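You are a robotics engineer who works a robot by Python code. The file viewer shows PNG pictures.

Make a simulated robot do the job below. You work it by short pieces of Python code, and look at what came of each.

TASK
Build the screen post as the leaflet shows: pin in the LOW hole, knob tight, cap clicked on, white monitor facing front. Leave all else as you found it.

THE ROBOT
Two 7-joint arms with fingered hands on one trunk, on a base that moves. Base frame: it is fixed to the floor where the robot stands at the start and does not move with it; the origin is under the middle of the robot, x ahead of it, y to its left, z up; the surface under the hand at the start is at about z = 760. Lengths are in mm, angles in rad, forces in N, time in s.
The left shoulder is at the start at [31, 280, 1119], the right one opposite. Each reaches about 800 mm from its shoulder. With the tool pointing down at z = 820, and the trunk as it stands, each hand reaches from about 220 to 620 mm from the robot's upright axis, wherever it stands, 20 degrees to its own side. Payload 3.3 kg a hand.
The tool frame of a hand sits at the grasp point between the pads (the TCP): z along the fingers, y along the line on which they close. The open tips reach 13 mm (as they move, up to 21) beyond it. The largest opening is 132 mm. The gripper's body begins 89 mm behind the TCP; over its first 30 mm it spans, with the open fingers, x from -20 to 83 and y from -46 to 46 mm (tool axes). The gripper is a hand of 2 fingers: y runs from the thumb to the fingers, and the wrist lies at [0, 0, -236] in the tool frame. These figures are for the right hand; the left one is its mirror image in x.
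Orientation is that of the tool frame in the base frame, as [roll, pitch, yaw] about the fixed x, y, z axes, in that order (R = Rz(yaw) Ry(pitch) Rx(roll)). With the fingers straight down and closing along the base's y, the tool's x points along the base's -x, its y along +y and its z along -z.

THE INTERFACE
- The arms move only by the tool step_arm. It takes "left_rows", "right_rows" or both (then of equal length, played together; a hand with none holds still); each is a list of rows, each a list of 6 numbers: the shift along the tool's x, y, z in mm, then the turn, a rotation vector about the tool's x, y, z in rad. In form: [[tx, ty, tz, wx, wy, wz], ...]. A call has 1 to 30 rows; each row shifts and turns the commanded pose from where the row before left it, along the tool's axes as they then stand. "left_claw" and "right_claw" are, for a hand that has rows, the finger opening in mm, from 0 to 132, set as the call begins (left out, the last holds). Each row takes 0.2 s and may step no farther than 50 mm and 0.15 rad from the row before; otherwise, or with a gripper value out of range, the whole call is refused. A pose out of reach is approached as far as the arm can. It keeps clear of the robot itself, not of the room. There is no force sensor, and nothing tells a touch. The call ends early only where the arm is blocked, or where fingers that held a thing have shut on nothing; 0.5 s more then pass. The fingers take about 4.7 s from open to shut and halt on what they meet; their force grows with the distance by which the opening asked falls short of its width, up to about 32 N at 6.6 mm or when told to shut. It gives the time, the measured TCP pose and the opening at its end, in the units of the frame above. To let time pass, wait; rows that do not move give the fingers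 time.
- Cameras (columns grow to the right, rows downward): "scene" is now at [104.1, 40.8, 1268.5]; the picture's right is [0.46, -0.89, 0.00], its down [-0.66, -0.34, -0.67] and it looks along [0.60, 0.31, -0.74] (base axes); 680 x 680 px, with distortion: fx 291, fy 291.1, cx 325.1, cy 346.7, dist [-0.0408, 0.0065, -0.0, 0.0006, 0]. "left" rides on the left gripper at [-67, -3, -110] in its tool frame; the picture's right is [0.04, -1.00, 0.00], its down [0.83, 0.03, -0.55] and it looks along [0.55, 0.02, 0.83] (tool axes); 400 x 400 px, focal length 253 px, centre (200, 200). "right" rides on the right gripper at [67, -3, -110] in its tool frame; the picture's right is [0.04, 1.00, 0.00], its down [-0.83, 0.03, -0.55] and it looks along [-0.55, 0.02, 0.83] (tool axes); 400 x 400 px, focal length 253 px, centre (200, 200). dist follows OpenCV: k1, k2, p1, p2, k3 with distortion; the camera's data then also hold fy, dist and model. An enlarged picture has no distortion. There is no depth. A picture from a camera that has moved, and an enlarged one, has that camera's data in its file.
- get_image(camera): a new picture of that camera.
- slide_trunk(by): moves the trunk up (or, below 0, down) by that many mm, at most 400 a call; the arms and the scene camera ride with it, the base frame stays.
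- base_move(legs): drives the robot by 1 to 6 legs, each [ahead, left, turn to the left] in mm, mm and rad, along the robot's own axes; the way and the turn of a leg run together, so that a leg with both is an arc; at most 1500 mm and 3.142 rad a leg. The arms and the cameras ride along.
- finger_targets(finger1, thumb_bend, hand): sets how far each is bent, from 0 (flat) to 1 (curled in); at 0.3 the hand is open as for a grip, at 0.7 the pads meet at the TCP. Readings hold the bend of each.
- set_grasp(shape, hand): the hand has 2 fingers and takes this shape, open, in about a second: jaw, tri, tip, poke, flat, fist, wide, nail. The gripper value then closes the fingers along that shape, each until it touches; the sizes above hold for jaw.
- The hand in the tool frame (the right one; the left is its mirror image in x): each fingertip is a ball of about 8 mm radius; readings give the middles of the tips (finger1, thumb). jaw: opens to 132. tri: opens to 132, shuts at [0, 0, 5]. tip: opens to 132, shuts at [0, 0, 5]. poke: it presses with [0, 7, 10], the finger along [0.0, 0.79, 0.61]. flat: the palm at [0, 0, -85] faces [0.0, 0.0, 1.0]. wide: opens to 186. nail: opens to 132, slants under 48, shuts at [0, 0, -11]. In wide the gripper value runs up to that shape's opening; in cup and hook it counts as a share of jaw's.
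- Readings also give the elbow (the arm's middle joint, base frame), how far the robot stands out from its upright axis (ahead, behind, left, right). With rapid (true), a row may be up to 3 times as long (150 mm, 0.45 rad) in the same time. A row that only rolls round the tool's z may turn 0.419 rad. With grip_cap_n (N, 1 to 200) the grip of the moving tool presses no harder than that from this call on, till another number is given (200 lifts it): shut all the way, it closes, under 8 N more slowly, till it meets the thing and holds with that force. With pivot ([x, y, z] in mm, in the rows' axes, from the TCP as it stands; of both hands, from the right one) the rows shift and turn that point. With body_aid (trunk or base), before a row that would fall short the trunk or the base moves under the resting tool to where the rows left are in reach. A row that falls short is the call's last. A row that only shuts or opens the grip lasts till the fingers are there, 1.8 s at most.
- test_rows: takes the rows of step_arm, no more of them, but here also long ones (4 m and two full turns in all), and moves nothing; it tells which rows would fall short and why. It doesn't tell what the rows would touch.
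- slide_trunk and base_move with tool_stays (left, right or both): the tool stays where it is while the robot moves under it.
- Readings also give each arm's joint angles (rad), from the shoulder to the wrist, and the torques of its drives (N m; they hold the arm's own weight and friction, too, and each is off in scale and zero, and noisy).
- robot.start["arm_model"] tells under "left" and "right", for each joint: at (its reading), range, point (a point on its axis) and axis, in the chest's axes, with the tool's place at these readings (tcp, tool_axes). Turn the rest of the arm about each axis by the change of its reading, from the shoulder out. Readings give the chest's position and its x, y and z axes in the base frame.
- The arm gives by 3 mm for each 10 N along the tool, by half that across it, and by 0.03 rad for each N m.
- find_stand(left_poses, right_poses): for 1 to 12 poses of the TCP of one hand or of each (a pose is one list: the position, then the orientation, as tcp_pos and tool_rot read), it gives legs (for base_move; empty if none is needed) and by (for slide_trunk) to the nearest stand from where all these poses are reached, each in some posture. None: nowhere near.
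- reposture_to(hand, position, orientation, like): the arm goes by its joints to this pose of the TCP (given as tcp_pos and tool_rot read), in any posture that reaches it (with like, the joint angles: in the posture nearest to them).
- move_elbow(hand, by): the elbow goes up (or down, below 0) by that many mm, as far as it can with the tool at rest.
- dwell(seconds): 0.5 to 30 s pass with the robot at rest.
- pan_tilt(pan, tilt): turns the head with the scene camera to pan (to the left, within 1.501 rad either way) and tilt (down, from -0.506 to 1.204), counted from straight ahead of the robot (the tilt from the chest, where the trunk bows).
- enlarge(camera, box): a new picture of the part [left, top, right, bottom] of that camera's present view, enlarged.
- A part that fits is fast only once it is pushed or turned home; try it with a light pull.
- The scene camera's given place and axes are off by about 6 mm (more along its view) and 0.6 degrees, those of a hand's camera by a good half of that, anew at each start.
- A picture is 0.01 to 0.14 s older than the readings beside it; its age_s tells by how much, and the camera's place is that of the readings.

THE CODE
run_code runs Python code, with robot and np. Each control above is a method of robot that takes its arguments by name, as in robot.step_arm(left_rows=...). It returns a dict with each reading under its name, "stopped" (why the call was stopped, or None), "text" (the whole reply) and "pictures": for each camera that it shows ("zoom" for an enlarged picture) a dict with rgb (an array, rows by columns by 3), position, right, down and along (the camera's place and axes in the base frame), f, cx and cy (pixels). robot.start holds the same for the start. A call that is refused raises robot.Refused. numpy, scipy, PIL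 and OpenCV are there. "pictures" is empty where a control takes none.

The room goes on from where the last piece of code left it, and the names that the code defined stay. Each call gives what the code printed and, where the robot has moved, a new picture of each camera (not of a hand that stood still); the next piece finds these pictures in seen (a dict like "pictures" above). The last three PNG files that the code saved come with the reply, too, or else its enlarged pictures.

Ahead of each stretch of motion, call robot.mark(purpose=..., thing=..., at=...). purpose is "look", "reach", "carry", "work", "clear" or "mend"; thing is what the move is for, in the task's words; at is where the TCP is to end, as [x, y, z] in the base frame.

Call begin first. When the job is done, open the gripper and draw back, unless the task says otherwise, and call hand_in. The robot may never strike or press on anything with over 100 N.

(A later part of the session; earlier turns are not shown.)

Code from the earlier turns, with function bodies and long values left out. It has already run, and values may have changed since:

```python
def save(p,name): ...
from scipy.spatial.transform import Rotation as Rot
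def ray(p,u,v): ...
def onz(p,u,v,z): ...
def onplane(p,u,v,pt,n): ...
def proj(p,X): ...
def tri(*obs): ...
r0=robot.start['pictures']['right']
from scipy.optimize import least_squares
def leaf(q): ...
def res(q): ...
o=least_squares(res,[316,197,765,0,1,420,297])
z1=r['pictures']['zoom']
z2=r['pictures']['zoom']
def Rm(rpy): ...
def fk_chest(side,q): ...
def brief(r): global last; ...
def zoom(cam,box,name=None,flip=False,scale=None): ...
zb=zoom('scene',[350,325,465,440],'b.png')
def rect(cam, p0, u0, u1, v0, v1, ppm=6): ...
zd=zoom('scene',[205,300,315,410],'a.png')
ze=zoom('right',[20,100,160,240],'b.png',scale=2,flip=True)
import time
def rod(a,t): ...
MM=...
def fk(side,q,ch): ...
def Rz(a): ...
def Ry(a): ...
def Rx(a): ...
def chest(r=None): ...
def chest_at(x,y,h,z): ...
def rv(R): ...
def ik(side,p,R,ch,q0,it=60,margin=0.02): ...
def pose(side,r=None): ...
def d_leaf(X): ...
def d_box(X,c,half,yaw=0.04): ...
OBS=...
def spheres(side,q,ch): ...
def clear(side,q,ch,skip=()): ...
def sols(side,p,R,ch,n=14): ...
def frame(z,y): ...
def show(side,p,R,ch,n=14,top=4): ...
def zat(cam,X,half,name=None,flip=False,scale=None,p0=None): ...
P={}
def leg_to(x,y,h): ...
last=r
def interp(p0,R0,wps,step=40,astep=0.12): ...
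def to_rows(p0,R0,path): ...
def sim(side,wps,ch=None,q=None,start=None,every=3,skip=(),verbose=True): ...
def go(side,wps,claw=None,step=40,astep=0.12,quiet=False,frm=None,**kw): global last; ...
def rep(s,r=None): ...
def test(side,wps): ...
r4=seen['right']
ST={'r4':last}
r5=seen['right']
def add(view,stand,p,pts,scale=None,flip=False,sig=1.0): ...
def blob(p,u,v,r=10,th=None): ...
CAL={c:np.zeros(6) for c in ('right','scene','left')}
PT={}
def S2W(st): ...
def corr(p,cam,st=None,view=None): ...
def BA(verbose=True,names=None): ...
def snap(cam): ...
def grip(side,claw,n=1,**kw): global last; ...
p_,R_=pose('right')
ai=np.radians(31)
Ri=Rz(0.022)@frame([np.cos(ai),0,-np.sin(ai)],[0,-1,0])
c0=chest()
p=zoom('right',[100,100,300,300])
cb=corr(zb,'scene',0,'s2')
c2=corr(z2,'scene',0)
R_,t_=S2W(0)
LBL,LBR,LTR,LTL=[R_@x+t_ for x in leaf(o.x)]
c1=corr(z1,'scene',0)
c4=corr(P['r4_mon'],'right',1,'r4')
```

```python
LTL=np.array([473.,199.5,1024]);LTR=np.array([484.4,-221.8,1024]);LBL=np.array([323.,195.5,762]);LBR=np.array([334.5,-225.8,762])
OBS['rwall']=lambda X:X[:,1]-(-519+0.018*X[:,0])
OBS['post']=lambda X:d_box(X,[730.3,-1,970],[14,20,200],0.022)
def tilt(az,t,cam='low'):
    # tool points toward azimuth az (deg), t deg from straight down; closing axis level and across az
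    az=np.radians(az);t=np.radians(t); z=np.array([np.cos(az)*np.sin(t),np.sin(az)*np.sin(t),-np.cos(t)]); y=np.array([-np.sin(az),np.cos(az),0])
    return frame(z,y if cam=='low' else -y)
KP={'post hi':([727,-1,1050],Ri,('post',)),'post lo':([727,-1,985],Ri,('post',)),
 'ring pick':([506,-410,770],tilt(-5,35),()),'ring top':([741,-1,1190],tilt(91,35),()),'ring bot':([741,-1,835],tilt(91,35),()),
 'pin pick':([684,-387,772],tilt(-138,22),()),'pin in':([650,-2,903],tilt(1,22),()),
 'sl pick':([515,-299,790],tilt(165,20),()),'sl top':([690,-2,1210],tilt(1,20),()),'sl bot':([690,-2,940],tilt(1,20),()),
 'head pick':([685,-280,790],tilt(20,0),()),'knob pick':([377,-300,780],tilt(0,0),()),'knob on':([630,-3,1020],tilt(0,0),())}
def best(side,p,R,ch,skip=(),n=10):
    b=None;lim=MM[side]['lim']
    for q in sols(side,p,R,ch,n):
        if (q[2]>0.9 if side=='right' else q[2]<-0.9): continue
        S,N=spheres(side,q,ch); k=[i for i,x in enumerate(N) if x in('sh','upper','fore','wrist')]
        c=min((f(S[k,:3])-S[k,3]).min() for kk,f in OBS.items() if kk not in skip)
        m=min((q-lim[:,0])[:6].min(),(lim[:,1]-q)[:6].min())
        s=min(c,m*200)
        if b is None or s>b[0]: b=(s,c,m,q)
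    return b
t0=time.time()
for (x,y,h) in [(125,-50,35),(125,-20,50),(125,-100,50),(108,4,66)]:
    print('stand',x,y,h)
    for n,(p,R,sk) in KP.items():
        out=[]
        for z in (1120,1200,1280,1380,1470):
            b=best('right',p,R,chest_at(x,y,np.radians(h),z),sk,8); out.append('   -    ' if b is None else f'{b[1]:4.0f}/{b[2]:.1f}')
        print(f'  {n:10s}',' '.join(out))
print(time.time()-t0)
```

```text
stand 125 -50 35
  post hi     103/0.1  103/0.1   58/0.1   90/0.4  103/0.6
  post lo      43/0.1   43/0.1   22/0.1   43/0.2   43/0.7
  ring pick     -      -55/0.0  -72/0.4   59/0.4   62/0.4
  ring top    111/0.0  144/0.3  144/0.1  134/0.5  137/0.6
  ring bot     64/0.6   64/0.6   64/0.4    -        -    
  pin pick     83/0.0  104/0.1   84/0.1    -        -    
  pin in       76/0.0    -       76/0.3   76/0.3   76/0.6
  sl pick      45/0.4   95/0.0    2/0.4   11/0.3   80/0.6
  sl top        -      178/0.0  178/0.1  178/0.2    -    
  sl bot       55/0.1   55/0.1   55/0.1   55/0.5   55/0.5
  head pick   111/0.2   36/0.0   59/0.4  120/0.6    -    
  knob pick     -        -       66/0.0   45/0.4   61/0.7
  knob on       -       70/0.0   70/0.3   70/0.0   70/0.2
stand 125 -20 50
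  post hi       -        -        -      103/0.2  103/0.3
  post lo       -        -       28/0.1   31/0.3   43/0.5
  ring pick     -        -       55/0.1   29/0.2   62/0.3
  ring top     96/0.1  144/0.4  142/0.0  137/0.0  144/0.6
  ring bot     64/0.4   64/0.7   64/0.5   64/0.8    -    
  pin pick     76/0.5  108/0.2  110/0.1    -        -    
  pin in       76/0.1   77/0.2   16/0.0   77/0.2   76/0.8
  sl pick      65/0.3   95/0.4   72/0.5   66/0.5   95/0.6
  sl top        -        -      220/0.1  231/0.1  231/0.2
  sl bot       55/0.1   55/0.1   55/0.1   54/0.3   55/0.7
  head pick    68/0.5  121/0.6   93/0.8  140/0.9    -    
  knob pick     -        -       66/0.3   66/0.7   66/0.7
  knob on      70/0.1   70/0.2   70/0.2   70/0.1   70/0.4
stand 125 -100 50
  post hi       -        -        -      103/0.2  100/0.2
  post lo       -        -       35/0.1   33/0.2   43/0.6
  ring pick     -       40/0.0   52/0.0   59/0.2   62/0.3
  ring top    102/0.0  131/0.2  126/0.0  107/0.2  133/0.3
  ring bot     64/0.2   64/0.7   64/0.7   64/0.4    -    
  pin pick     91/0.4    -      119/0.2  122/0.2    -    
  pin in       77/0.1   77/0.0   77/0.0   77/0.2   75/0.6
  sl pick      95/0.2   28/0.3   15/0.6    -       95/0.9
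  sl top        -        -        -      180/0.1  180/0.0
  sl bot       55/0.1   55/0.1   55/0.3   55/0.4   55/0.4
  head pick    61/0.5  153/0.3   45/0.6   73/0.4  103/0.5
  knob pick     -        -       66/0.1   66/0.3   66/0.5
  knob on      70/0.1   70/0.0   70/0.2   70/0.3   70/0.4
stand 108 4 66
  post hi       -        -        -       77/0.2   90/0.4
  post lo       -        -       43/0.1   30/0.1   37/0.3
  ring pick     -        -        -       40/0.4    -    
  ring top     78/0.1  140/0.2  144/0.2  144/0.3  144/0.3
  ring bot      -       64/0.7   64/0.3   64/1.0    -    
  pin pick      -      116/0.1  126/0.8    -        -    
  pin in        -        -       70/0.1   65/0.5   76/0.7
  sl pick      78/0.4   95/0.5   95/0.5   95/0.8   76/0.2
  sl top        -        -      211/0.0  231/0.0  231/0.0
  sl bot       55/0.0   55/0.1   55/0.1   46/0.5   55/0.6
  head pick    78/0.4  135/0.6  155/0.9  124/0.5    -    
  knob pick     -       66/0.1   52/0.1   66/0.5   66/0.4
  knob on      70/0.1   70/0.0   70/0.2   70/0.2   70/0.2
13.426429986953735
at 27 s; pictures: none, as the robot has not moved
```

```python
postobs=OBS.pop('post')
ch=(c0[0]+[-3,-4,265],Rz(1.159))
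p_,R_=pose('right'); 
Rh=Rot.from_rotvec(0.5*rv(Ri@R_.T)).as_matrix()@R_
w=[([775,40,1105],Rh),([727,-1,1065],Ri),([727,-1,985],Ri)]
q1,ok,wc=sim('right',w,ch=ch,every=1)
u_t=R_.T@np.array([0.04,-1,0.09])
for p,R in interp(p_+[0,0,265],R_,w)[::2]: print((p+R@u_t*190).round(),(p-R@u_t*212).round())
```

```text
0 [ 823.   64. 1145.] True [ 0.86  1.58 -1.05  1.3  -1.03  0.31 -0.74] elb [ 652. -187. 1456.] (65, 'bwall', 'palm')
1 [ 817.   61. 1140.] True [ 0.87  1.59 -1.04  1.38 -1.05  0.21 -0.77] elb [ 652. -188. 1458.] (75, 'bwall', 'palm')
2 [ 811.   58. 1135.] True [ 0.87  1.59 -1.04  1.46 -1.07  0.1  -0.79] elb [ 652. -188. 1458.] (86, 'bwall', 'palm')
3 [ 805.   55. 1130.] True [ 0.86  1.59 -1.04  1.54 -1.1   0.   -0.81] elb [ 652. -188. 1457.] (97, 'bwall', 'palm')
4 [ 799.   52. 1125.] True [ 0.86  1.58 -1.04  1.62 -1.13 -0.11 -0.83] elb [ 653. -186. 1456.] (106, 'bwall', 'cam')
5 [ 793.   49. 1120.] True [ 0.86  1.56 -1.05  1.69 -1.16 -0.21 -0.84] elb [ 654. -183. 1453.] (114, 'bwall', 'cam')
6 [ 787.   46. 1115.] True [ 0.85  1.54 -1.05  1.76 -1.2  -0.32 -0.84] elb [ 655. -179. 1449.] (122, 'bwall', 'cam')
7 [ 781.   43. 1110.] True [ 0.84  1.52 -1.06  1.83 -1.25 -0.43 -0.84] elb [ 656. -173. 1443.] (131, 'bwall', 'cam')
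8 [ 775.   40. 1105.] True [ 0.83  1.48 -1.08  1.88 -1.3  -0.55 -0.83] elb [ 658. -166. 1435.] (141, 'bwall', 'cam')
9 [ 770.   35. 1101.] True [ 0.82  1.45 -1.1   1.93 -1.35 -0.66 -0.82] elb [ 658. -159. 1428.] (151, 'bwall', 'cam')
10 [ 764.   31. 1096.] True [ 0.81  1.41 -1.13  1.98 -1.42 -0.77 -0.79] elb [ 659. -151. 1419.] (161, 'bwall', 'cam')
11 [ 759.   26. 1092.] True [ 1.    1.37 -1.41  2.02 -1.46 -0.86 -0.72] elb [ 661. -137. 1417.] (173, 'bwall', 'cam')
12 [ 754.   22. 1087.] True [ 1.35  1.29 -1.92  2.05 -1.46 -0.93 -0.6 ] elb [ 665. -109. 1428.] (184, 'bwall', 'cam')
13 [ 748.   17. 1083.] True [ 1.55  1.13 -2.31  2.08 -1.46 -0.97 -0.41] elb [ 665.  -64. 1438.] (192, 'leaf', 'hand')
14 [ 743.   13. 1078.] False [ 1.58  0.93 -2.56  2.08 -1.46 -0.99 -0.2 ] elb [ 655.  -11. 1439.] (176, 'leaf', 'hand')
worst (65, 'bwall', 'palm') n 20
[ 841. -126. 1163.] [ 801.  271. 1100.]
[ 848. -122. 1183.] [ 768.  255. 1063.]
[ 851. -112. 1204.] [ 740.  233. 1025.]
[ 847.  -98. 1223.] [720. 205. 988.]
[ 837.  -79. 1241.] [706. 173. 954.]
[ 821.  -62. 1253.] [701. 134. 921.]
[ 799.  -43. 1261.] [703.  94. 893.]
[ 771.  -24. 1263.] [711.  54. 872.]
[ 739.   -7. 1260.] [725.  16. 857.]
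[ 721.   -0. 1216.] [733.  -2. 812.]
at 27 s; pictures: none, as the robot has not moved
```

```python
def nullstep(side,q,ch,gain=0.05):
    lim=MM[side]['lim']; u=(q-lim.mean(1))/(np.diff(lim,axis=1)[:,0]/2)
    t,T,pts,axs=fk(side,q,ch); J=np.vstack([np.cross(axs,t-pts).T/300,axs.T]); n=np.linalg.svd(J)[2][-1]
    g=-np.sign(u)*np.maximum(np.abs(u)-0.5,0)*2
    return q+n*np.clip((n@g)*gain*3,-0.06,0.06)
def sim(side,wps,ch=None,q=None,start=None,every=3,skip=(),verbose=True,ch1=None,step=40):
    ch=ch or chest(); q=np.array(last[side+'_joint angles']) if q is None else q
    p0,R0=start or fk(side,q,ch)[:2]; path=interp(p0,R0,wps,step) if ch1 is None else [(p0,R0)]*15; worst=(1e9,); allok=True; ch0=ch
    for i,(p,R) in enumerate(path):
        if ch1 is not None: s=(i+1)/15; ch=(ch0[0]+(ch1[0]-ch0[0])*s,Rot.from_rotvec(s*rv(ch1[1]@ch0[1].T)).as_matrix()@ch0[1])
        q,ok=ik(side,p,R,ch,nullstep(side,q,ch),margin=0.003); c=clear(side,q,ch,skip); worst=min(worst,c); allok&=ok
        if verbose and (i%every==0 or i==len(path)-1 or not ok): print(i,p.round(),ok,q.round(2),'elb',fk(side,q,ch)[2][3].round(),c)
        if not ok: break
    if verbose: print('worst',worst,'n',len(path))
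    return q,allok,worst
ch=(c0[0]+[-3,-4,200],Rz(1.159)); chB=chest_at(118,-40,np.radians(36),1395)
Rh=Rot.from_rotvec(0.4*rv(Ri@R_.T)).as_matrix()@R_
q1,ok,wc=sim('right',[([775,35,1070],Rh)],ch=ch)
q2,ok,wc=sim('right',[],ch=ch,ch1=chB,q=q1)
q3,ok,wc=sim('right',[([727,-1,1060],Ri),([727,-1,985],Ri)],ch=chB,q=q2,every=2)
```

```text
0 [ 821.   62. 1082.] True [ 0.87  1.59 -1.05  1.32 -1.03  0.31 -0.73] elb [ 652. -189. 1394.] (67, 'bwall', 'palm')
3 [ 798.   49. 1076.] True [ 0.86  1.62 -1.02  1.61 -1.13 -0.   -0.79] elb [ 649. -195. 1400.] (105, 'bwall', 'palm')
6 [ 775.   35. 1070.] True [ 0.84  1.59 -1.    1.87 -1.28 -0.32 -0.78] elb [ 652. -189. 1394.] (135, 'bwall', 'cam')
worst (67, 'bwall', 'palm') n 7
0 [ 775.   35. 1070.] True [ 0.87  1.5  -0.96  1.82 -1.36 -0.35 -0.79] elb [ 651. -191. 1379.] (135, 'bwall', 'cam')
3 [ 775.   35. 1070.] True [ 1.11  1.26 -1.09  1.66 -1.46 -0.42 -0.84] elb [ 647. -190. 1356.] (135, 'bwall', 'cam')
6 [ 775.   35. 1070.] True [ 1.28  1.04 -1.24  1.49 -1.46 -0.43 -0.91] elb [ 636. -188. 1354.] (135, 'bwall', 'cam')
9 [ 775.   35. 1070.] True [ 1.38  0.82 -1.37  1.28 -1.4  -0.4  -0.99] elb [ 620. -184. 1360.] (135, 'bwall', 'cam')
12 [ 775.   35. 1070.] True [ 1.45  0.58 -1.47  1.03 -1.33 -0.34 -1.1 ] elb [ 596. -174. 1368.] (135, 'bwall', 'cam')
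14 [ 775.   35. 1070.] True [ 1.48  0.4  -1.53  0.82 -1.28 -0.28 -1.2 ] elb [ 574. -162. 1373.] (135, 'bwall', 'cam')
worst (135, 'bwall', 'cam') n 15
0 [ 771.   32. 1069.] True [ 1.48  0.42 -1.55  0.94 -1.29 -0.36 -1.17] elb [ 576. -167. 1372.] (142, 'bwall', 'cam')
2 [ 762.   25. 1067.] True [ 1.48  0.43 -1.62  1.13 -1.32 -0.51 -1.14] elb [ 577. -171. 1369.] (160, 'bwall', 'cam')
4 [ 753.   19. 1065.] True [ 1.47  0.42 -1.7   1.29 -1.36 -0.66 -1.11] elb [ 576. -168. 1365.] (179, 'bwall', 'cam')
6 [ 744.   12. 1064.] True [ 1.46  0.4  -1.79  1.41 -1.42 -0.81 -1.08] elb [ 573. -162. 1359.] (176, 'leaf', 'hand')
8 [ 736.    6. 1062.] True [ 1.49  0.33 -1.99  1.51 -1.46 -0.9  -0.98] elb [ 567. -145. 1362.] (145, 'leaf', 'hand')
10 [ 727.   -1. 1060.] True [ 1.56  0.17 -2.33  1.6  -1.46 -0.9  -0.79] elb [ 550. -107. 1374.] (112, 'leaf', 'wrist')
12 [727.  -1. 985.] True [ 1.36  0.14 -2.36  1.35 -1.23 -0.99 -0.99] elb [ 538. -107. 1316.] (43, 'leaf', 'wrist')
worst (43, 'leaf', 'wrist') n 13
at 27 s; pictures: none, as the robot has not moved
```

```python
def manifold(side,p,R,ch,q0,skip=(),ds=0.25,pr=True):
    q0,ok=ik(side,np.array(p,float),R,ch,q0)
    if not ok: print('no ik'); return []
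    out=[q0]; lim=MM[side]['lim']
    for sg in (1,-1):
        q=q0.copy(); prev=None
        for k in range(30):
            t,T,pts,axs=fk(side,q,ch); n=np.linalg.svd(np.vstack([np.cross(axs,t-pts).T/300,axs.T]))[2][-1]
            if prev is None: n=n*np.sign(n[2])*sg
            elif n@prev<0: n=-n
            prev=n; qn=q+n*ds
            if (qn<lim[:,0]).any() or (qn>lim[:,1]).any(): break
            q,ok=ik(side,np.array(p,float),R,ch,qn)
            if not ok: break
            out=out+[q] if sg>0 else [q]+out
    if pr:
        for q in out: print('  ',q.round(2),fk(side,q,ch)[2][3].round(),clear(side,q,ch,skip))
    return out
manifold('right',[727,-1,1055],Ri,chB,q3);print()
manifold('right',[727,-1,985],Ri,chB,q3);print()
chC=chest_at(118,-40,np.radians(36),1460)
manifold('right',[727,-1,1055],Ri,chC,q3);print()
manifold('right',[750,20,1065],Rot.from_rotvec(0.7*rv(Ri@R_.T)).as_matrix()@R_,chC,q3);
```

```text
[ 1.62  0.07 -2.51  1.61 -1.35 -0.79 -0.71] [ 536.  -84. 1389.] (108, 'leaf', 'wrist')
   [ 1.56  0.16 -2.35  1.58 -1.44 -0.89 -0.79] [ 548. -104. 1373.] (108, 'leaf', 'wrist')

   [ 1.41  0.06 -2.51  1.36 -1.2  -0.88 -0.87] [ 528.  -87. 1327.] (43, 'leaf', 'wrist')
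   [ 1.36  0.14 -2.36  1.35 -1.23 -0.99 -0.99] [ 538. -107. 1316.] (43, 'leaf', 'wrist')
   [ 1.31  0.22 -2.2   1.35 -1.24 -1.1  -1.12] [ 545. -126. 1305.] (43, 'leaf', 'wrist')
   [ 1.25  0.29 -2.05  1.35 -1.22 -1.2  -1.26] [ 549. -146. 1292.] (43, 'leaf', 'wrist')
   [ 1.19  0.36 -1.92  1.37 -1.16 -1.28 -1.42] [ 551. -164. 1281.] (43, 'leaf', 'wrist')
   [ 1.13  0.41 -1.82  1.4  -1.06 -1.35 -1.59] [ 552. -181. 1271.] (43, 'leaf', 'wrist')
   [ 1.09  0.46 -1.75  1.43 -0.93 -1.4  -1.77] [ 552. -196. 1264.] (43, 'leaf', 'wrist')
   [ 1.05  0.49 -1.71  1.46 -0.78 -1.43 -1.94] [ 552. -209. 1258.] (43, 'leaf', 'wrist')
   [ 1.02  0.52 -1.69  1.49 -0.61 -1.45 -2.11] [ 551. -220. 1253.] (43, 'leaf', 'wrist')
   [ 1.    0.55 -1.69  1.51 -0.43 -1.46 -2.28] [ 550. -228. 1249.] (43, 'leaf', 'wrist')
   [ 0.97  0.56 -1.7   1.52 -0.24 -1.47 -2.45] [ 548. -234. 1246.] (43, 'leaf', 'wrist')
   [ 0.95  0.57 -1.71  1.53 -0.06 -1.47 -2.61] [ 546. -239. 1242.] (43, 'leaf', 'wrist')
   [ 0.93  0.57 -1.73  1.53  0.13 -1.47 -2.77] [ 543. -241. 1237.] (43, 'leaf', 'wrist')
   [ 0.91  0.57 -1.74  1.52  0.32 -1.46 -2.94] [ 540. -242. 1232.] (43, 'leaf', 'wrist')

   [ 1.42  0.06 -2.5   1.38 -1.22 -0.88 -0.86] [ 529.  -87. 1396.] (108, 'leaf', 'wrist')
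   [ 1.37  0.15 -2.35  1.37 -1.25 -0.99 -0.98] [ 539. -107. 1385.] (108, 'leaf', 'wrist')
   [ 1.32  0.23 -2.19  1.36 -1.27 -1.1  -1.1 ] [ 546. -127. 1372.] (108, 'leaf', 'wrist')
   [ 1.25  0.3  -2.04  1.37 -1.25 -1.2  -1.24] [ 550. -146. 1360.] (108, 'leaf', 'wrist')
   [ 1.19  0.36 -1.91  1.38 -1.2  -1.29 -1.4 ] [ 552. -164. 1348.] (108, 'leaf', 'wrist')
   [ 1.13  0.41 -1.8   1.41 -1.11 -1.36 -1.57] [ 553. -181. 1337.] (108, 'leaf', 'wrist')
   [ 1.09  0.46 -1.73  1.44 -0.98 -1.41 -1.74] [ 553. -197. 1329.] (108, 'leaf', 'wrist')
   [ 1.05  0.5  -1.69  1.47 -0.83 -1.44 -1.92] [ 552. -210. 1323.] (108, 'leaf', 'wrist')
   [ 1.02  0.53 -1.67  1.5  -0.66 -1.46 -2.09] [ 552. -221. 1319.] (107, 'leaf', 'wrist')
   [ 1.    0.55 -1.67  1.53 -0.48 -1.47 -2.26] [ 551. -229. 1315.] (107, 'leaf', 'wrist')
   [ 0.98  0.57 -1.68  1.54 -0.29 -1.48 -2.42] [ 549. -236. 1312.] (107, 'leaf', 'wrist')
   [ 0.96  0.58 -1.69  1.55 -0.1  -1.48 -2.58] [ 547. -240. 1309.] (107, 'leaf', 'wrist')
   [ 0.94  0.58 -1.71  1.55  0.08 -1.48 -2.75] [ 545. -243. 1305.] (107, 'leaf', 'wrist')
   [ 0.92  0.58 -1.73  1.54  0.27 -1.48 -2.91] [ 542. -243. 1300.] (107, 'leaf', 'wrist')

   [ 1.62  0.16 -2.47  1.27 -0.93 -0.34 -0.8 ] [ 551. -107. 1453.] (186, 'bwall', 'cam')
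   [ 1.56  0.23 -2.3   1.24 -1.   -0.44 -0.91] [ 558. -122. 1440.] (186, 'bwall', 'cam')
   [ 1.5   0.29 -2.13  1.22 -1.07 -0.54 -1.02] [ 563. -136. 1425.] (186, 'bwall', 'cam')
   [ 1.42  0.34 -1.96  1.2  -1.12 -0.64 -1.12] [ 565. -148. 1408.] (186, 'bwall', 'cam')
   [ 1.34  0.38 -1.78  1.19 -1.17 -0.74 -1.22] [ 566. -159. 1392.] (186, 'bwall', 'cam')
   [ 1.26  0.4  -1.61  1.18 -1.19 -0.85 -1.33] [ 564. -169. 1375.] (186, 'bwall', 'cam')
   [ 1.18  0.42 -1.43  1.17 -1.2  -0.96 -1.44] [ 560. -177. 1358.] (186, 'bwall', 'cam')
   [ 1.09  0.42 -1.26  1.17 -1.2  -1.07 -1.56] [ 555. -184. 1340.] (186, 'bwall', 'cam')
   [ 1.01  0.42 -1.1   1.19 -1.17 -1.17 -1.69] [ 548. -191. 1324.] (186, 'bwall', 'cam')
   [ 0.92  0.42 -0.96  1.21 -1.11 -1.26 -1.84] [ 540. -197. 1307.] (186, 'bwall', 'cam')
   [ 0.85  0.41 -0.84  1.24 -1.01 -1.33 -2.  ] [ 532. -202. 1292.] (186, 'bwall', 'cam')
   [ 0.78  0.4  -0.76  1.28 -0.89 -1.38 -2.17] [ 523. -207. 1279.] (186, 'bwall', 'cam')
   [ 0.73  0.39 -0.71  1.32 -0.73 -1.42 -2.34] [ 515. -212. 1269.] (186, 'bwall', 'cam')
   [ 0.68  0.38 -0.68  1.35 -0.57 -1.44 -2.52] [ 507. -215. 1260.] (179, 'leaf', 'upper')
   [ 0.65  0.38 -0.67  1.37 -0.39 -1.46 -2.68] [ 501. -217. 1253.] (171, 'leaf', 'upper')
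   [ 0.62  0.37 -0.68  1.39 -0.21 -1.47 -2.85] [ 495. -218. 1247.] (166, 'leaf', 'upper')
at 27 s; pictures: none, as the robot has not moved
```

```python
robot.mark(purpose="carry", thing="post", at=[727,-1,985])
r=robot.slide_trunk(by=260); last=r; print(r['stopped']); rep('right')
p_,R_=pose('right'); Rh=Rot.from_rotvec(0.45*rv(Ri@R_.T)).as_matrix()@R_
w=[([770,30,1085],Rh)]
q1,ok,wc=sim('right',w,verbose=False); print(ok,wc,q1)
if ok: go('right',w,astep=0.1)
```

```text
None
right t 30.6 [ 830.4   64.3 1132.9] [3.136, 0.487, -1.535] err [  0.7  -1.1 260.1] [ 0.003 -0.001 -0.   ] w 35.5 elb [654.0, -178.8, 1439.7] 
   q [0.541, 1.531, -0.7, 1.159, -1.066, 0.386, -0.761] tq [7.12, 15.25, 7.48, -0.12, 0.78, 0.52, -0.05] chest [111.1, 3.2, 1453.8] (50, 'bwall', 'wrist')
True (64, 'bwall', 'wrist') [ 0.447  1.532 -0.754  1.878 -1.174 -0.476 -0.832]
right t 33.7 [ 769.1   29.7 1083.5] [-2.815, -0.182, -0.899] err [-0.9 -0.3 -1.5] [-0.003 -0.008  0.004] w 35.4 elb [653.5, -183.1, 1442.2] 
   q [0.429, 1.548, -0.766, 1.887, -1.14, -0.476, -0.838] tq [6.73, 12.81, 7.53, 0.4, 0.2, -0.5, -0.05] chest [111.2, 3.3, 1455.1] (143, 'bwall', 'cam')
at 34 s; pictures: scene, right, left
```

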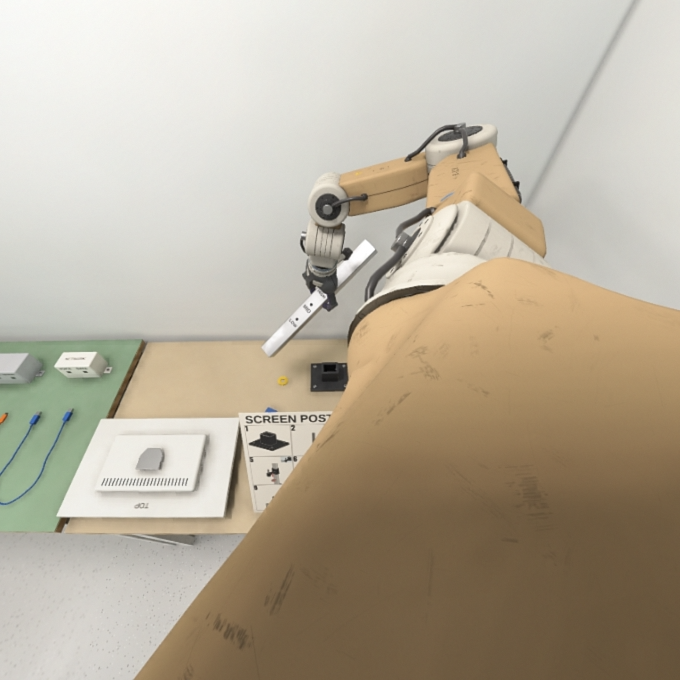

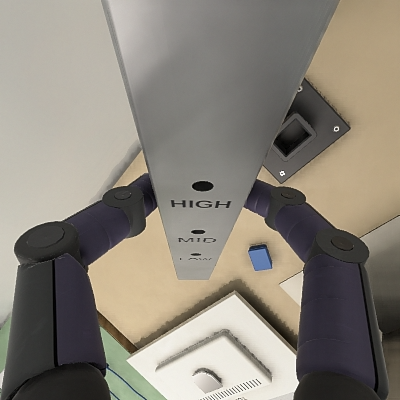

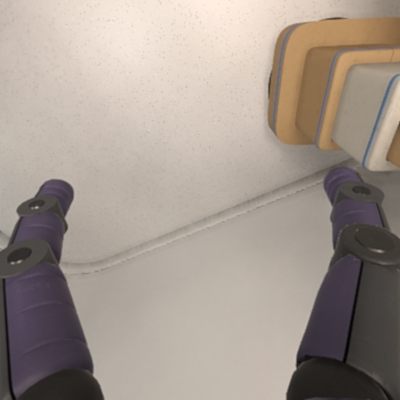

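```python
ST['r9']=last
P['r9_foot']=zoom('right',[250,80,354,184],'a.png',scale=2)
P['r9_cap']=zoom('right',[228,224,294,290],'b.png',scale=2)
P['r9_mon']=zoom('right',[160,290,270,400])
P['s9_foot']=zoom('scene',[245,310,359,424])
L=leg_to(118,-40,np.radians(36)); print(L)
r=robot.base_move(legs=[L],tool_stays='right'); brief(r)
r=robot.pan_tilt(pan=-0.68,tilt=0.9); last=r
```

```text
[-28.342757454718154, -35.638657812039966, -0.5306814692820414]
stopped: None t 38.6
left [-106.8, 546.7, 1275.6] [3.142, -0.001, -2.506] w 131.8 elb [66.9, 438.0, 1585.6] 
   q [2.068, 0.386, 1.349, 1.831, 1.466, 0.447, -2.292] tq [10.57, -3.2, -4.6, -1.09, 0.07, -0.04, -0.02]
right [767.9, 37.7, 1083.8] [-2.82, -0.177, -0.894] w 35.4 elb [569.8, -172.1, 1378.5] 
   q [1.246, 0.408, -1.152, 0.873, -1.281, -0.67, -1.395] tq [17.54, 1.03, 5.67, 2.84, 0.53, -0.34, -0.03]
base [119.6, -42.9, 0.64] chest [122.2, -38.0, 1453.1] [0.8035, 0.5953, -0.0043] trunk [-736.0, 25.0] out [620.0, 301.0, 690.0, 443.0]
at 40 s; pictures: scene, right, left, a.png, b.png
```

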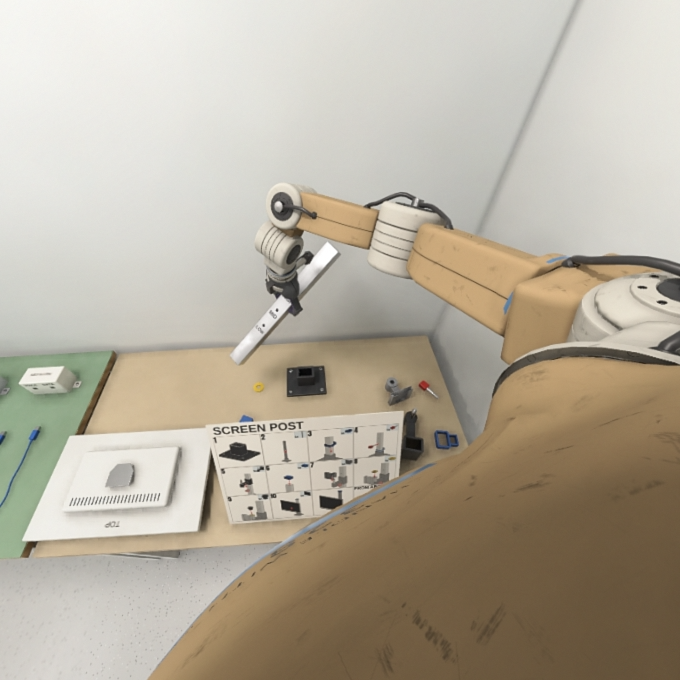

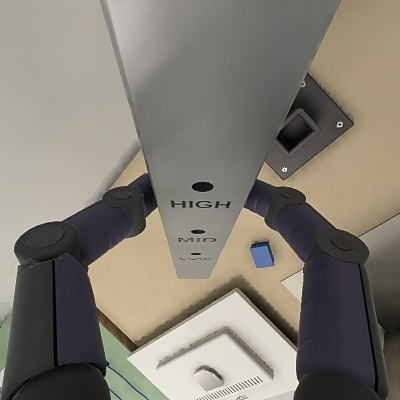

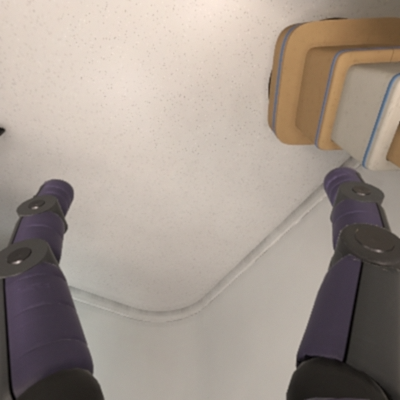

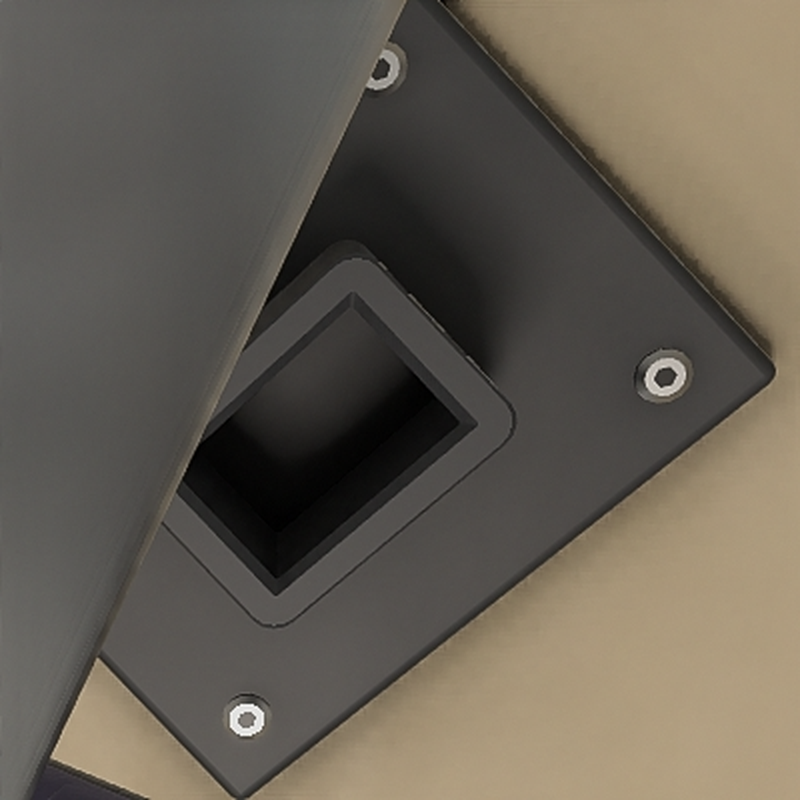

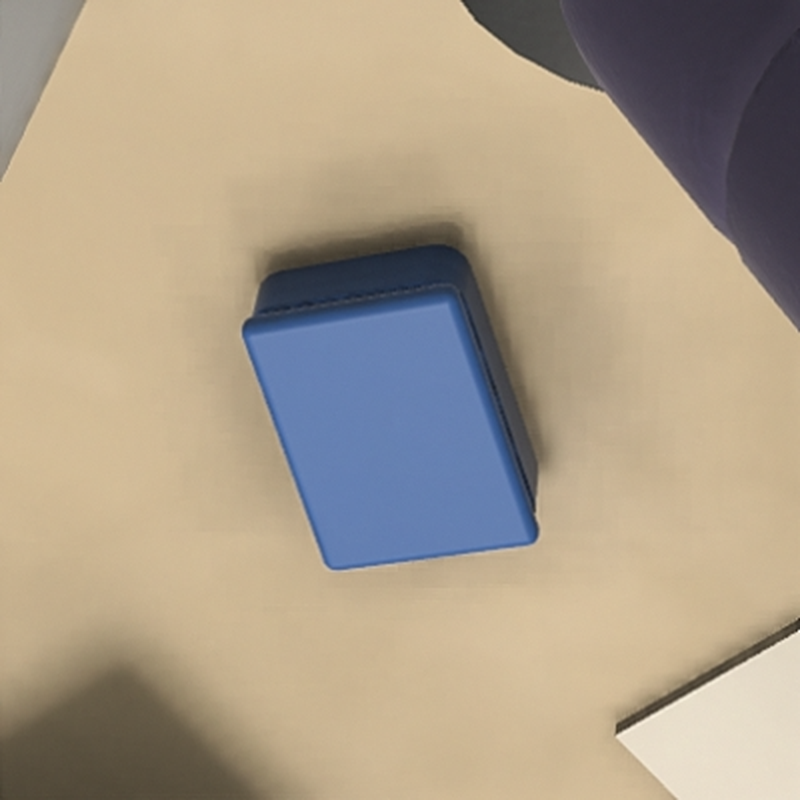

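```python
add('r9',1,P['r9_foot'],dict(BR=(380,68),FR=(665,377),FL=(246,720),kBR=(352,291),kFR=(477,424),kFL=(276,596)))
ST['r10']=last
P['r10_foot']=zoom('right',[252,76,356,180],'a.png',scale=2)
P['s10_foot']=zoom('scene',[228,320,342,434],'b.png')
P['s10_parts']=zoom('scene',[365,360,479,474],'c.png')
P['s10_post']=zoom('scene',[222,240,352,370])
```

```text
at 40 s; pictures: a.png, b.png, c.png
```

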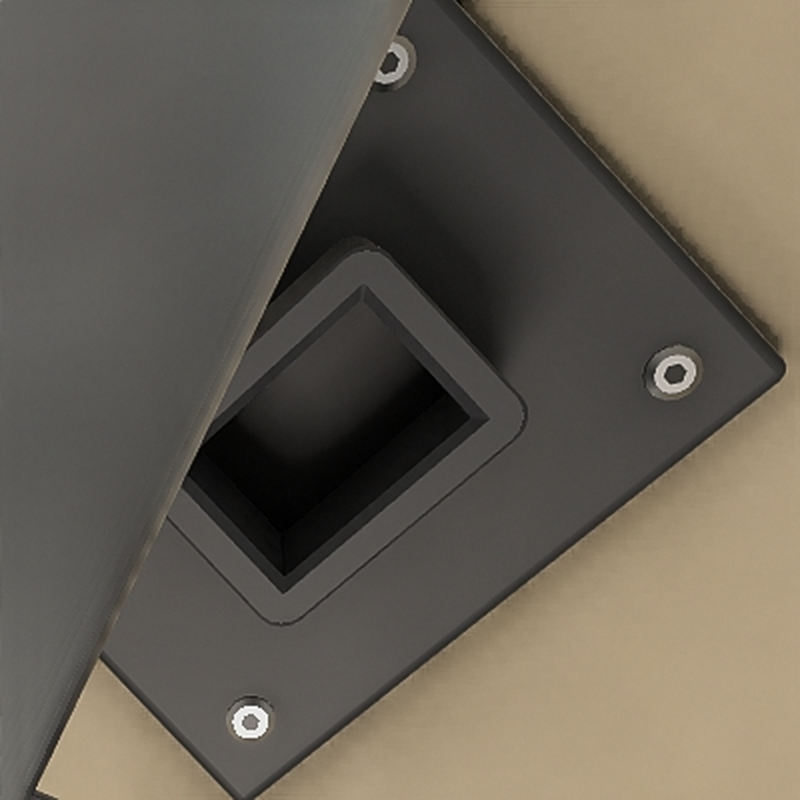

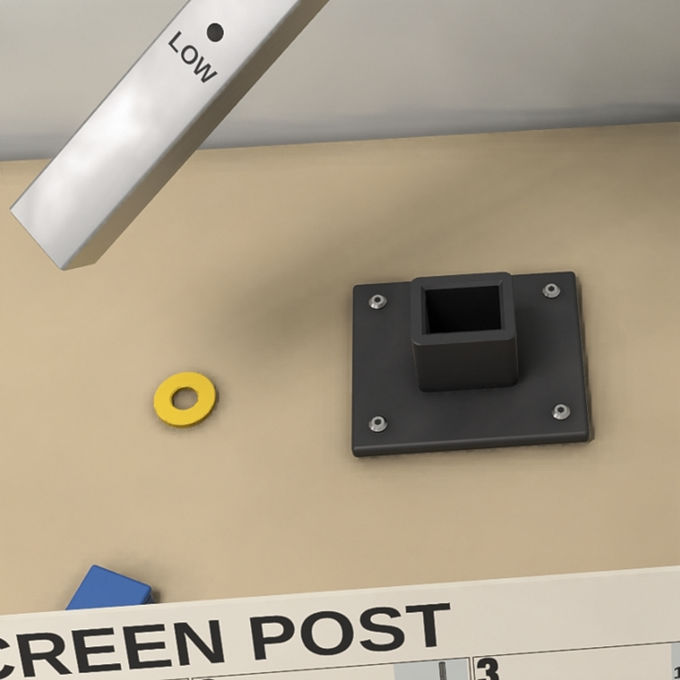

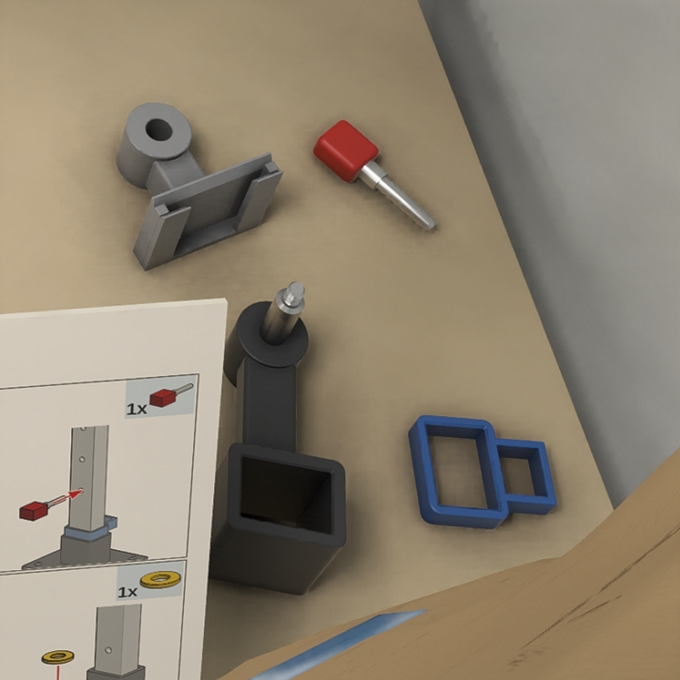

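```python
add('r10',2,P['r10_foot'],dict(BR=(389,62),FR=(675,374),FL=(250,722),kBR=(364,284),kFR=(489,419),kFL=(284,594)))
add('s10',2,P['s10_foot'],dict(BL=(377.5,300),BR=(551.5,288.5),FL=(378,422),FR=(561.5,409.5),W=(185,397.5),kBL=(423,288),kBR=(504,283),kFL=(425,335),kFR=(507,330)))
add('s10',2,P['s10_parts'],dict(TR=(226,298.5),hub=(158.5,130),piv=(296,287)))
add('s2',0,zb,dict(TR=(272,164),hub=(196,106),piv=(333,220)))
add('r2',0,ze,dict(TR=(507,100),hub=(324,57)),flip=True)
add('s1',0,z2,dict(TR=(317,287),piv=(383,396)))
BA(names=['FL','FR','BL','BR','kFL','kFR','kBL','kBR','W','TR','hub','piv'])
CUR=2
def W2S(X,st=None):
    R,t=S2W(CUR if st is None else st); return R.T@(np.array(X,float)-t)
def W2SR(R_,st=None): return S2W(CUR if st is None else st)[0].T@R_
def intool(p,cam,r):
    q=corr(p,cam); t,R=pose(cam,r); q=dict(q); q['position']=R.T@(q['position']-t)
    for k in ('right','down','along'): q[k]=R.T@q[k]
    return q
P['r10_post']=zoom('right',[135,160,265,290],'a.png',scale=2)
print({k:intool(P['r10_post'],'right',last)[k] for k in('position','along')},{k:intool(P['r7'],'right',ST['r7'])[k] for k in('position','along')})
```

```text
right [-1.092 -1.733 -1.006  0.003  0.004  0.005]
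scene [-0.375 -2.965  0.42   0.     0.003  0.007]
left [-0.  0. -0.  0.  0. -0.]
{1: array([0., 0., 0.]), 0: array([ 0.045, -8.564, -0.014]), 2: array([ 0.96 , -2.291, -0.001])}
BL [768.7  50.6 773.1] [0.5 0.6 0.6]
BR [771.  -49.8 773.1] [0.6 0.6 0.6]
FL [688.6  48.8 773.1] [0.6 0.6 0.6]
FR [690.9 -51.7 773.1] [0.7 0.7 0.6]
TR [ 482.9 -220.  1024.6] [1.8 1.6 2. ]
W [714.8 157.2 764.7] [0.6 0.6 0.8]
hub [ 690.2 -276.9  799.1] [3.9 2.1 5. ]
kBL [745.2  22.  820.3] [0.6 0.6 0.7]
kBR [746.3 -22.3 820.3] [0.6 0.6 0.7]
kFL [713.1  21.2 820.3] [0.6 0.6 0.7]
kFR [714.4 -23.1 820.3] [0.6 0.6 0.7]
piv [ 570.5 -312.1  846.7] [2.7 2.1 3.8]
rms 0.51 []
{'position': array([  66.549,   -3.792, -110.613]), 'along': array([-0.548,  0.027,  0.836])} {'position': array([  69.392,   -2.232, -107.653]), 'along': array([-0.548,  0.024,  0.836])}
at 40 s; pictures: a.png
```

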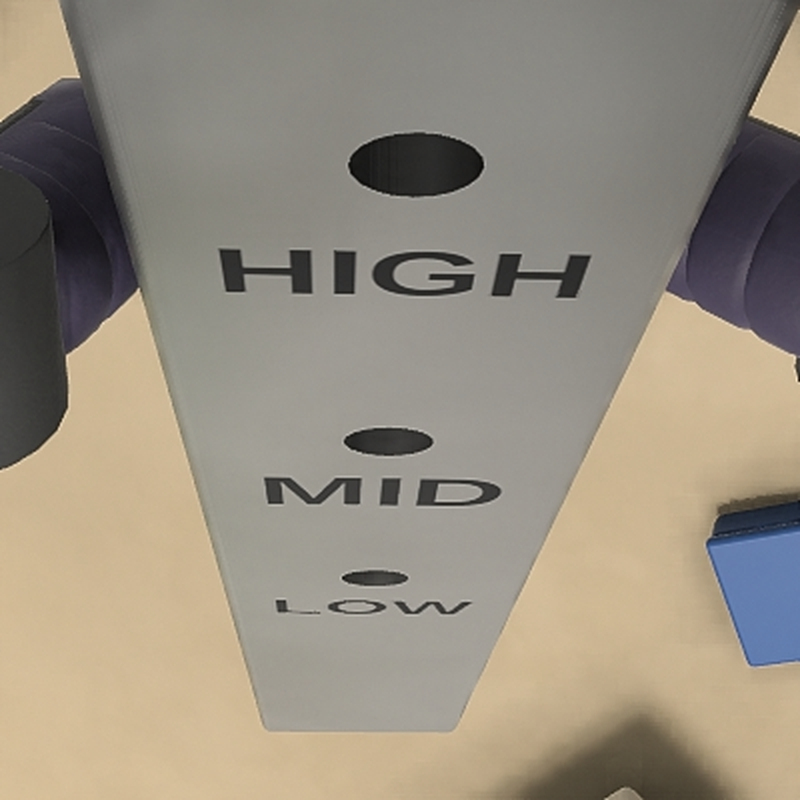

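```python
def cit(p,r,cam='right'):
    t,R=pose(cam,r); return (R.T@(p['position']-t)).round(1),(R.T@p['along']).round(4),(R.T@p['right']).round(4)
print(cit(r0,robot.start))
for k,pk in [('r4','r4_cap'),('r5','r5_foot'),('r6','r6_post'),('r6','r6_c'),('r7','r7'),('r8','r8'),('r9','r9_foot'),('r10','r10_foot'),('r10','r10_post')]: print(k,cit(P[pk],ST[k]))
print(cit(r4,ST['r4']),cit(r5,ST['r5']))
r=robot.get_image(camera='right'); print(r['text'],r.keys())
```

```text
(array([  66.9,   -3.6, -110.4]), array([-0.552,  0.024,  0.833]), array([ 0.04 ,  0.999, -0.002]))
r4 (array([  66.7,   -3.1, -108.6]), array([-0.551,  0.025,  0.834]), array([ 0.043,  0.999, -0.001]))
r5 (array([  67.3,   -1.1, -109.1]), array([-0.554,  0.021,  0.833]), array([ 0.038,  0.999, -0.   ]))
r6 (array([  67.2,   -1.5, -109.4]), array([-0.553,  0.024,  0.833]), array([ 0.042,  0.999, -0.001]))
r6 (array([  67.2,   -1.5, -109.4]), array([-0.553,  0.024,  0.833]), array([ 0.042,  0.999, -0.001]))
r7 (array([  67.4,   -1.1, -107.8]), array([-0.551,  0.02 ,  0.834]), array([0.041, 0.999, 0.002]))
r8 (array([  66.8,   -2.6, -108.5]), array([-0.552,  0.023,  0.834]), array([0.043, 0.999, 0.   ]))
r9 (array([  66.3,   -3.6, -110.3]), array([-0.554,  0.025,  0.832]), array([ 0.04 ,  0.999, -0.004]))
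r10 (array([  64.6,   -2.6, -110.7]), array([-0.551,  0.023,  0.834]), array([ 0.041,  0.999, -0.   ]))
r10 (array([  64.6,   -2.6, -110.7]), array([-0.551,  0.023,  0.834]), array([ 0.041,  0.999, -0.   ]))
(array([  66.7,   -3.1, -108.6]), array([-0.551,  0.025,  0.834]), array([ 0.043,  0.999, -0.001])) (array([  67.3,   -1.1, -109.1]), array([-0.554,  0.021,  0.833]), array([ 0.038,  0.999, -0.   ]))
taken dict_keys(['stopped', 'text', 'taken', 'pictures'])
at 40 s; pictures: none, as the robot has not moved
```

```python
for k,p,r in [('r0',r0,robot.start)]+[(k,P[pk],ST[k]) for k,pk in [('r4','r4_cap'),('r5','r5_foot'),('r6','r6_post'),('r7','r7'),('r8','r8'),('r9','r9_foot'),('r10','r10_foot')]]:
    t,R=pose('right',r); tf,Tf,_,_=fk('right',r['right_joint angles'],chest(r)); print(k,(p['position']-t-R@[67,-3,-110]).round(1),(p['position']-tf-Tf@[67,-3,-110]).round(1))
def orth(r_,a_):
    a_=np.array(a_)/np.linalg.norm(a_); r_=np.array(r_)-a_*(a_@r_); r_/=np.linalg.norm(r_); return np.column_stack([r_,np.cross(a_,r_),a_])
CT={'right':(np.array([67,-3,-110.]),orth([0.041,0.999,-0.001],[-0.5524,0.0232,0.8333])),'left':(np.array([-67,-3,-110.]),orth([0.041,-0.999,0.001],[0.5524,0.0232,0.8333]))}
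def campose(q,cam):
    # tool pose implied by a (corrected) camera pose
    C=np.column_stack([q['right'],q['down'],q['along']]); t0,C0=CT[cam]; e=CAL[cam]
    t1=t0+C0@e[:3]; C1=C0@Rot.from_rotvec(e[3:]).as_matrix(); R=Rot.from_matrix(C@C1.T).as_matrix(); return q['position']-R@t1,R
def fitpose(t0,R0,pts=(),lines=(),prior=None,verbose=True):
    # pts: (pic,X,u,v,sig); lines: (pic,A,B,u,v,sig)
    def f(x):
        R=Rot.from_rotvec(x[3:]).as_matrix()@R0; t=t0+x[:3]; r=[]
        for p,X,u,v,s in pts: r+=list((proj(p,t+R@np.array(X,float))-(u,v))/s)
        for p,A,B,u,v,s in lines:
            a_=proj(p,t+R@np.array(A,float)); b_=proj(p,t+R@np.array(B,float)); d=(b_-a_)/np.linalg.norm(b_-a_); r.append((d[0]*(v-a_[1])-d[1]*(u-a_[0]))/s)
        if prior is not None: r+=list(x/np.array(prior))
        return np.array(r)
    s=least_squares(f,np.zeros(6),x_scale=[1,1,1,.01,.01,.01]); sd=np.sqrt(np.diag(np.linalg.pinv(s.jac.T@s.jac)))
    if verbose: print('res',s.fun.round(1),'\nsd',sd.round(3))
    return t0+s.x[:3],Rot.from_rotvec(s.x[3:]).as_matrix()@R0
# post frame: x back, y left, z up, origin bottom centre
q=corr(P['r10_post'],'right',2,'r10'); tt,RT=campose(q,'right')
Rg=frame([np.cos(ai),0,-np.sin(ai)],[0,-1,0]); R0=RT@Rg.T; t0=tt-R0@[-3,0,213]
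qs=corr(P['s10_foot'],'scene',2,'s10')
pts=[(q,[-14,0,243],416.5/2,164.5/2+0.6,.5),(q,[-14,0,188],388.5/2,441.5/2,.5),(q,[-14,0,133],375/2,578/2,.5),(qs,[-14,0,133],215,32,2)]
lines=[(q,[-13,20,0],[-13,20,300],792/2,0,.7),(q,[-13,20,0],[-13,20,300],459/2,724/2,.7),(q,[-13,-20,0],[-13,-20,300],57/2,0,.7),(q,[-13,-20,0],[-13,-20,300],263/2,724/2,.7),(q,[-14,-20,0],[-14,20,0],275/2,731/2,.5),(q,[-14,-20,0],[-14,20,0],450/2,732/2,.5)]
# picture right = tool +y = post -y
lines=[(p,[A[0],-A[1],A[2]],[B[0],-B[1],B[2]],u,v,s) for p,A,B,u,v,s in lines]
tp,RP=fitpose(t0,R0,pts,lines)
post_t=RT.T@(tp-tt); post_R=RT.T@RP; print(post_t,rv(Rg@post_R), RP.T@(tt-tp))
```

```text
r0 [ 0.1 -0.6  0.4] [ 3.5  3.1 -2.5]
r4 [ 0.   1.  -1.1] [-0.8  4.6 -0.4]
r5 [-1.9 -0.  -0.8] [-1.2  4.3 -1.2]
r6 [-1.5  0.  -0.6] [-1.4  2.9 -1.2]
r7 [-2.   0.6 -2.2] [-1.1  2.  -2.5]
r8 [-0.4  0.8 -1.2] [-1.   2.6 -3.1]
r9 [-0.1  0.9  0.4] [-1.5  4.7 -0.2]
r10 [-2.   1.6  0.1] [-0.7  3.9 -0.6]
res [-1.9  0.3  0.1 -1.4  0.7 -0.8 -0.4  1.9 -1.8 -0.2 -0.3  0.7 -2.   0.8] 
sd [0.165 0.209 0.226 0.002 0.004 0.004]
[-182.137   -1.074  113.243] [-0.    -0.002  0.029] [ -2.946  -1.005 214.452]
at 40 s; pictures: none, as the robot has not moved
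```

```python
SOCK=np.mean([PT[n] for n in('kFL','kFR','kBL','kBR')],0); YAW=0.0225; print(SOCK)
def tool_for(objR,objt,inR,inT):
    R=W2SR(objR)@inR.T; return W2S(objt)-R@inT,R
pT,RT_=tool_for(Rz(YAW),SOCK+[0,0,15],post_R,post_t); print(pT)
robot.mark(purpose="carry", thing="post", at=(pT-[0,0,65]).tolist())
w=[(pT+[0,0,8],RT_),(pT,RT_)]
q1,ok,wc=sim('right',w); test('right',w)
p_,R_=pose('right')
print([ (p+R@post_t).round() for p,R in interp(p_,R_,w,40,0.1)])
if ok: go('right',w,astep=0.1)
ST['r11']=last
P['r11']=zoom('right',[135,220,255,340],'a.png',scale=2)
P['s11']=zat('scene',W2S(SOCK+[0,0,30]),57,'b.png')
```

```text
[729.74   -0.566 820.289]
[ 725.857    0.678 1049.741]
0 [ 762.   32. 1082.] True [ 1.23  0.42 -1.2   0.97 -1.29 -0.73 -1.38] elb [ 572. -173. 1370.] (154, 'bwall', 'cam')
3 [ 750.   22. 1074.] True [ 1.2   0.42 -1.37  1.18 -1.32 -0.93 -1.35] elb [ 568. -175. 1358.] (182, 'bwall', 'cam')
6 [ 738.   11. 1066.] True [ 1.16  0.4  -1.53  1.31 -1.34 -1.16 -1.36] elb [ 561. -173. 1343.] (162, 'leaf', 'hand')
9 [ 726.    1. 1058.] True [ 1.1   0.38 -1.68  1.38 -1.32 -1.4  -1.44] elb [ 552. -173. 1323.] (110, 'leaf', 'wrist')
10 [ 726.    1. 1050.] True [ 1.1   0.38 -1.72  1.37 -1.24 -1.39 -1.48] elb [ 552. -174. 1322.] (103, 'leaf', 'wrist')
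worst (103, 'leaf', 'wrist') n 11
every row is in reach
right fingertips at the last pose, as now bent (base frame): [[730.0, -25.0, 1047.0], [729.0, 24.0, 1048.0]]
[array([693., 172., 933.]), array([690., 157., 920.]), array([690., 141., 908.]), array([690., 126., 897.]), array([691., 110., 886.]), array([694.,  94., 877.]), array([697.,  78., 868.]), array([702.,  62., 861.]), array([707.,  46., 855.]), array([714.,  31., 850.]), array([721.,  16., 846.]), array([729.,   2., 843.]), array([729.,   2., 835.])]
right t 43.5 [ 726.2   -1.  1051.6] [3.137, -1.032, -0.005] err [ 0.3 -1.7  1.9] [-0.002 -0.004 -0.004] w 35.4 elb [548.3, -186.1, 1318.8] 
   q [1.065, 0.417, -1.662, 1.4, -1.19, -1.435, -1.566] tq [15.29, 0.65, 5.5, 1.54, -0.01, -1.13, -0.06] chest [121.9, -37.1, 1454.3] (104, 'leaf', 'wrist')
at 44 s; pictures: scene, right, a.png, b.png
```

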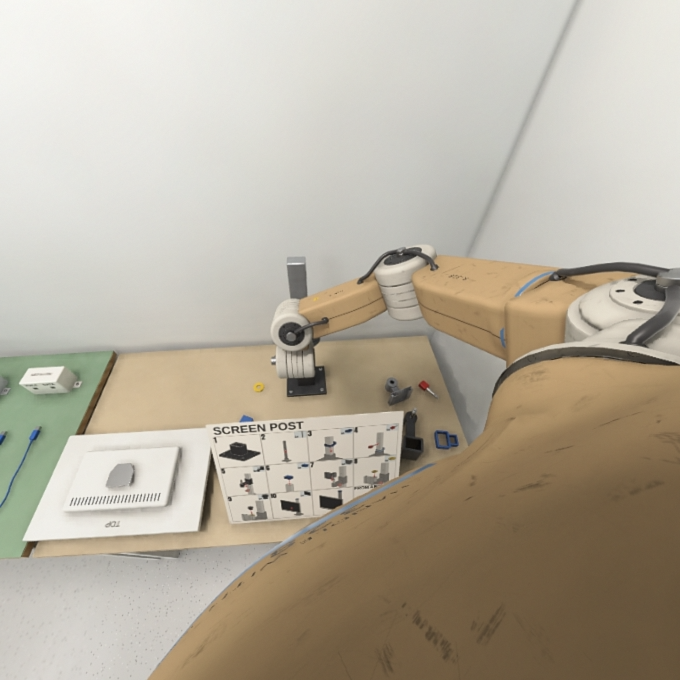

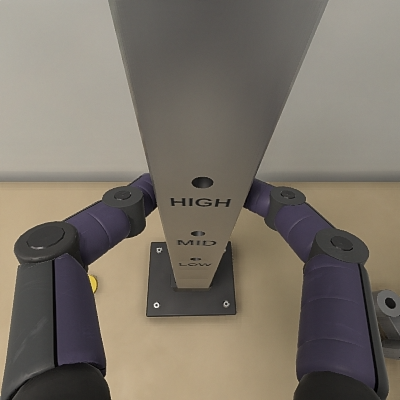

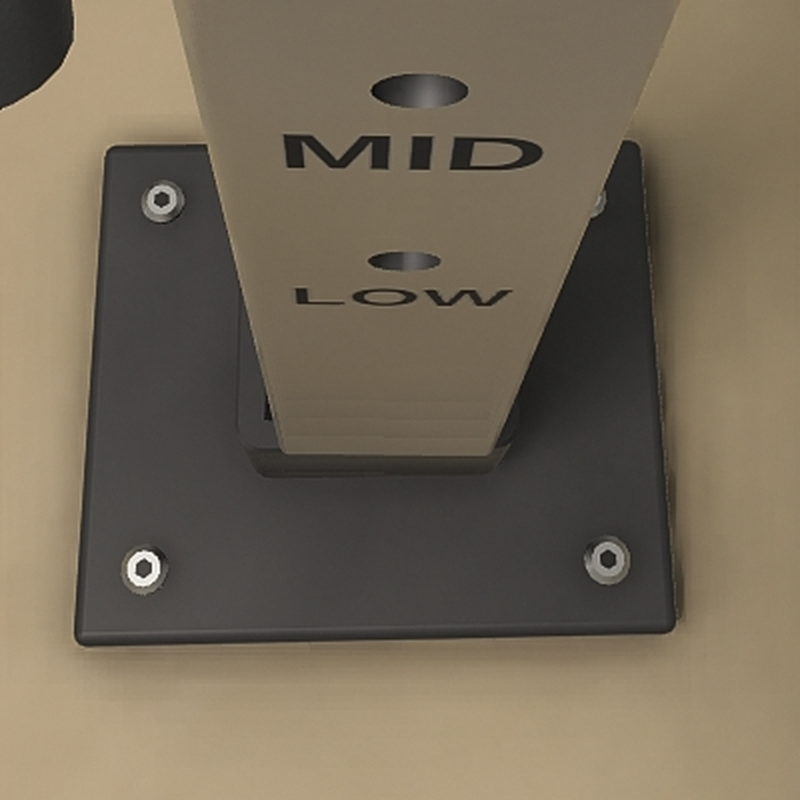

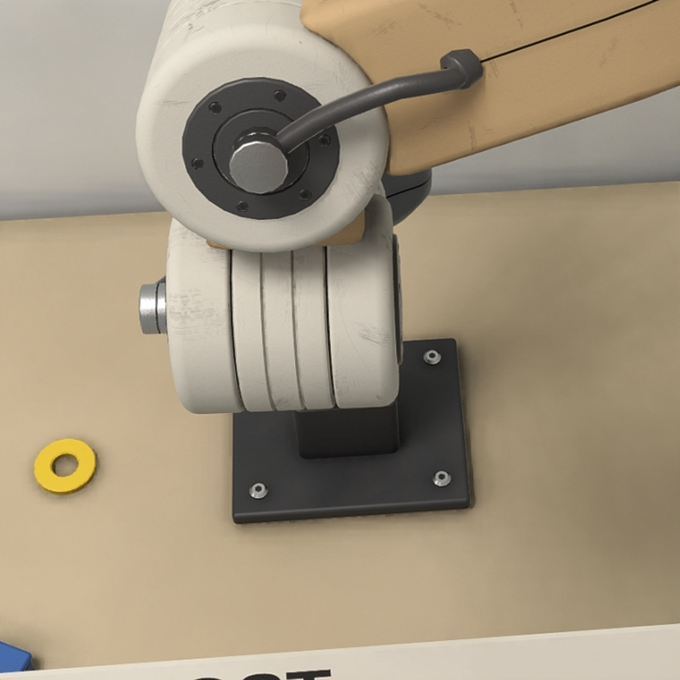

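```python
add('r11',2,P['r11'],dict(BL=(161.5,199.5),FL=(143.5,568.5),FR=(608,558.5)))
P['r11_hub']=zoom('right',[334,270,400,336],'c.png',scale=2)
P['r11b']=zoom('right',[135,160,265,290],'a.png',scale=2)
P['s11b']=zoom('scene',[240,220,354,334],'b.png')
```

```text
at 44 s; pictures: c.png, a.png, b.png
```

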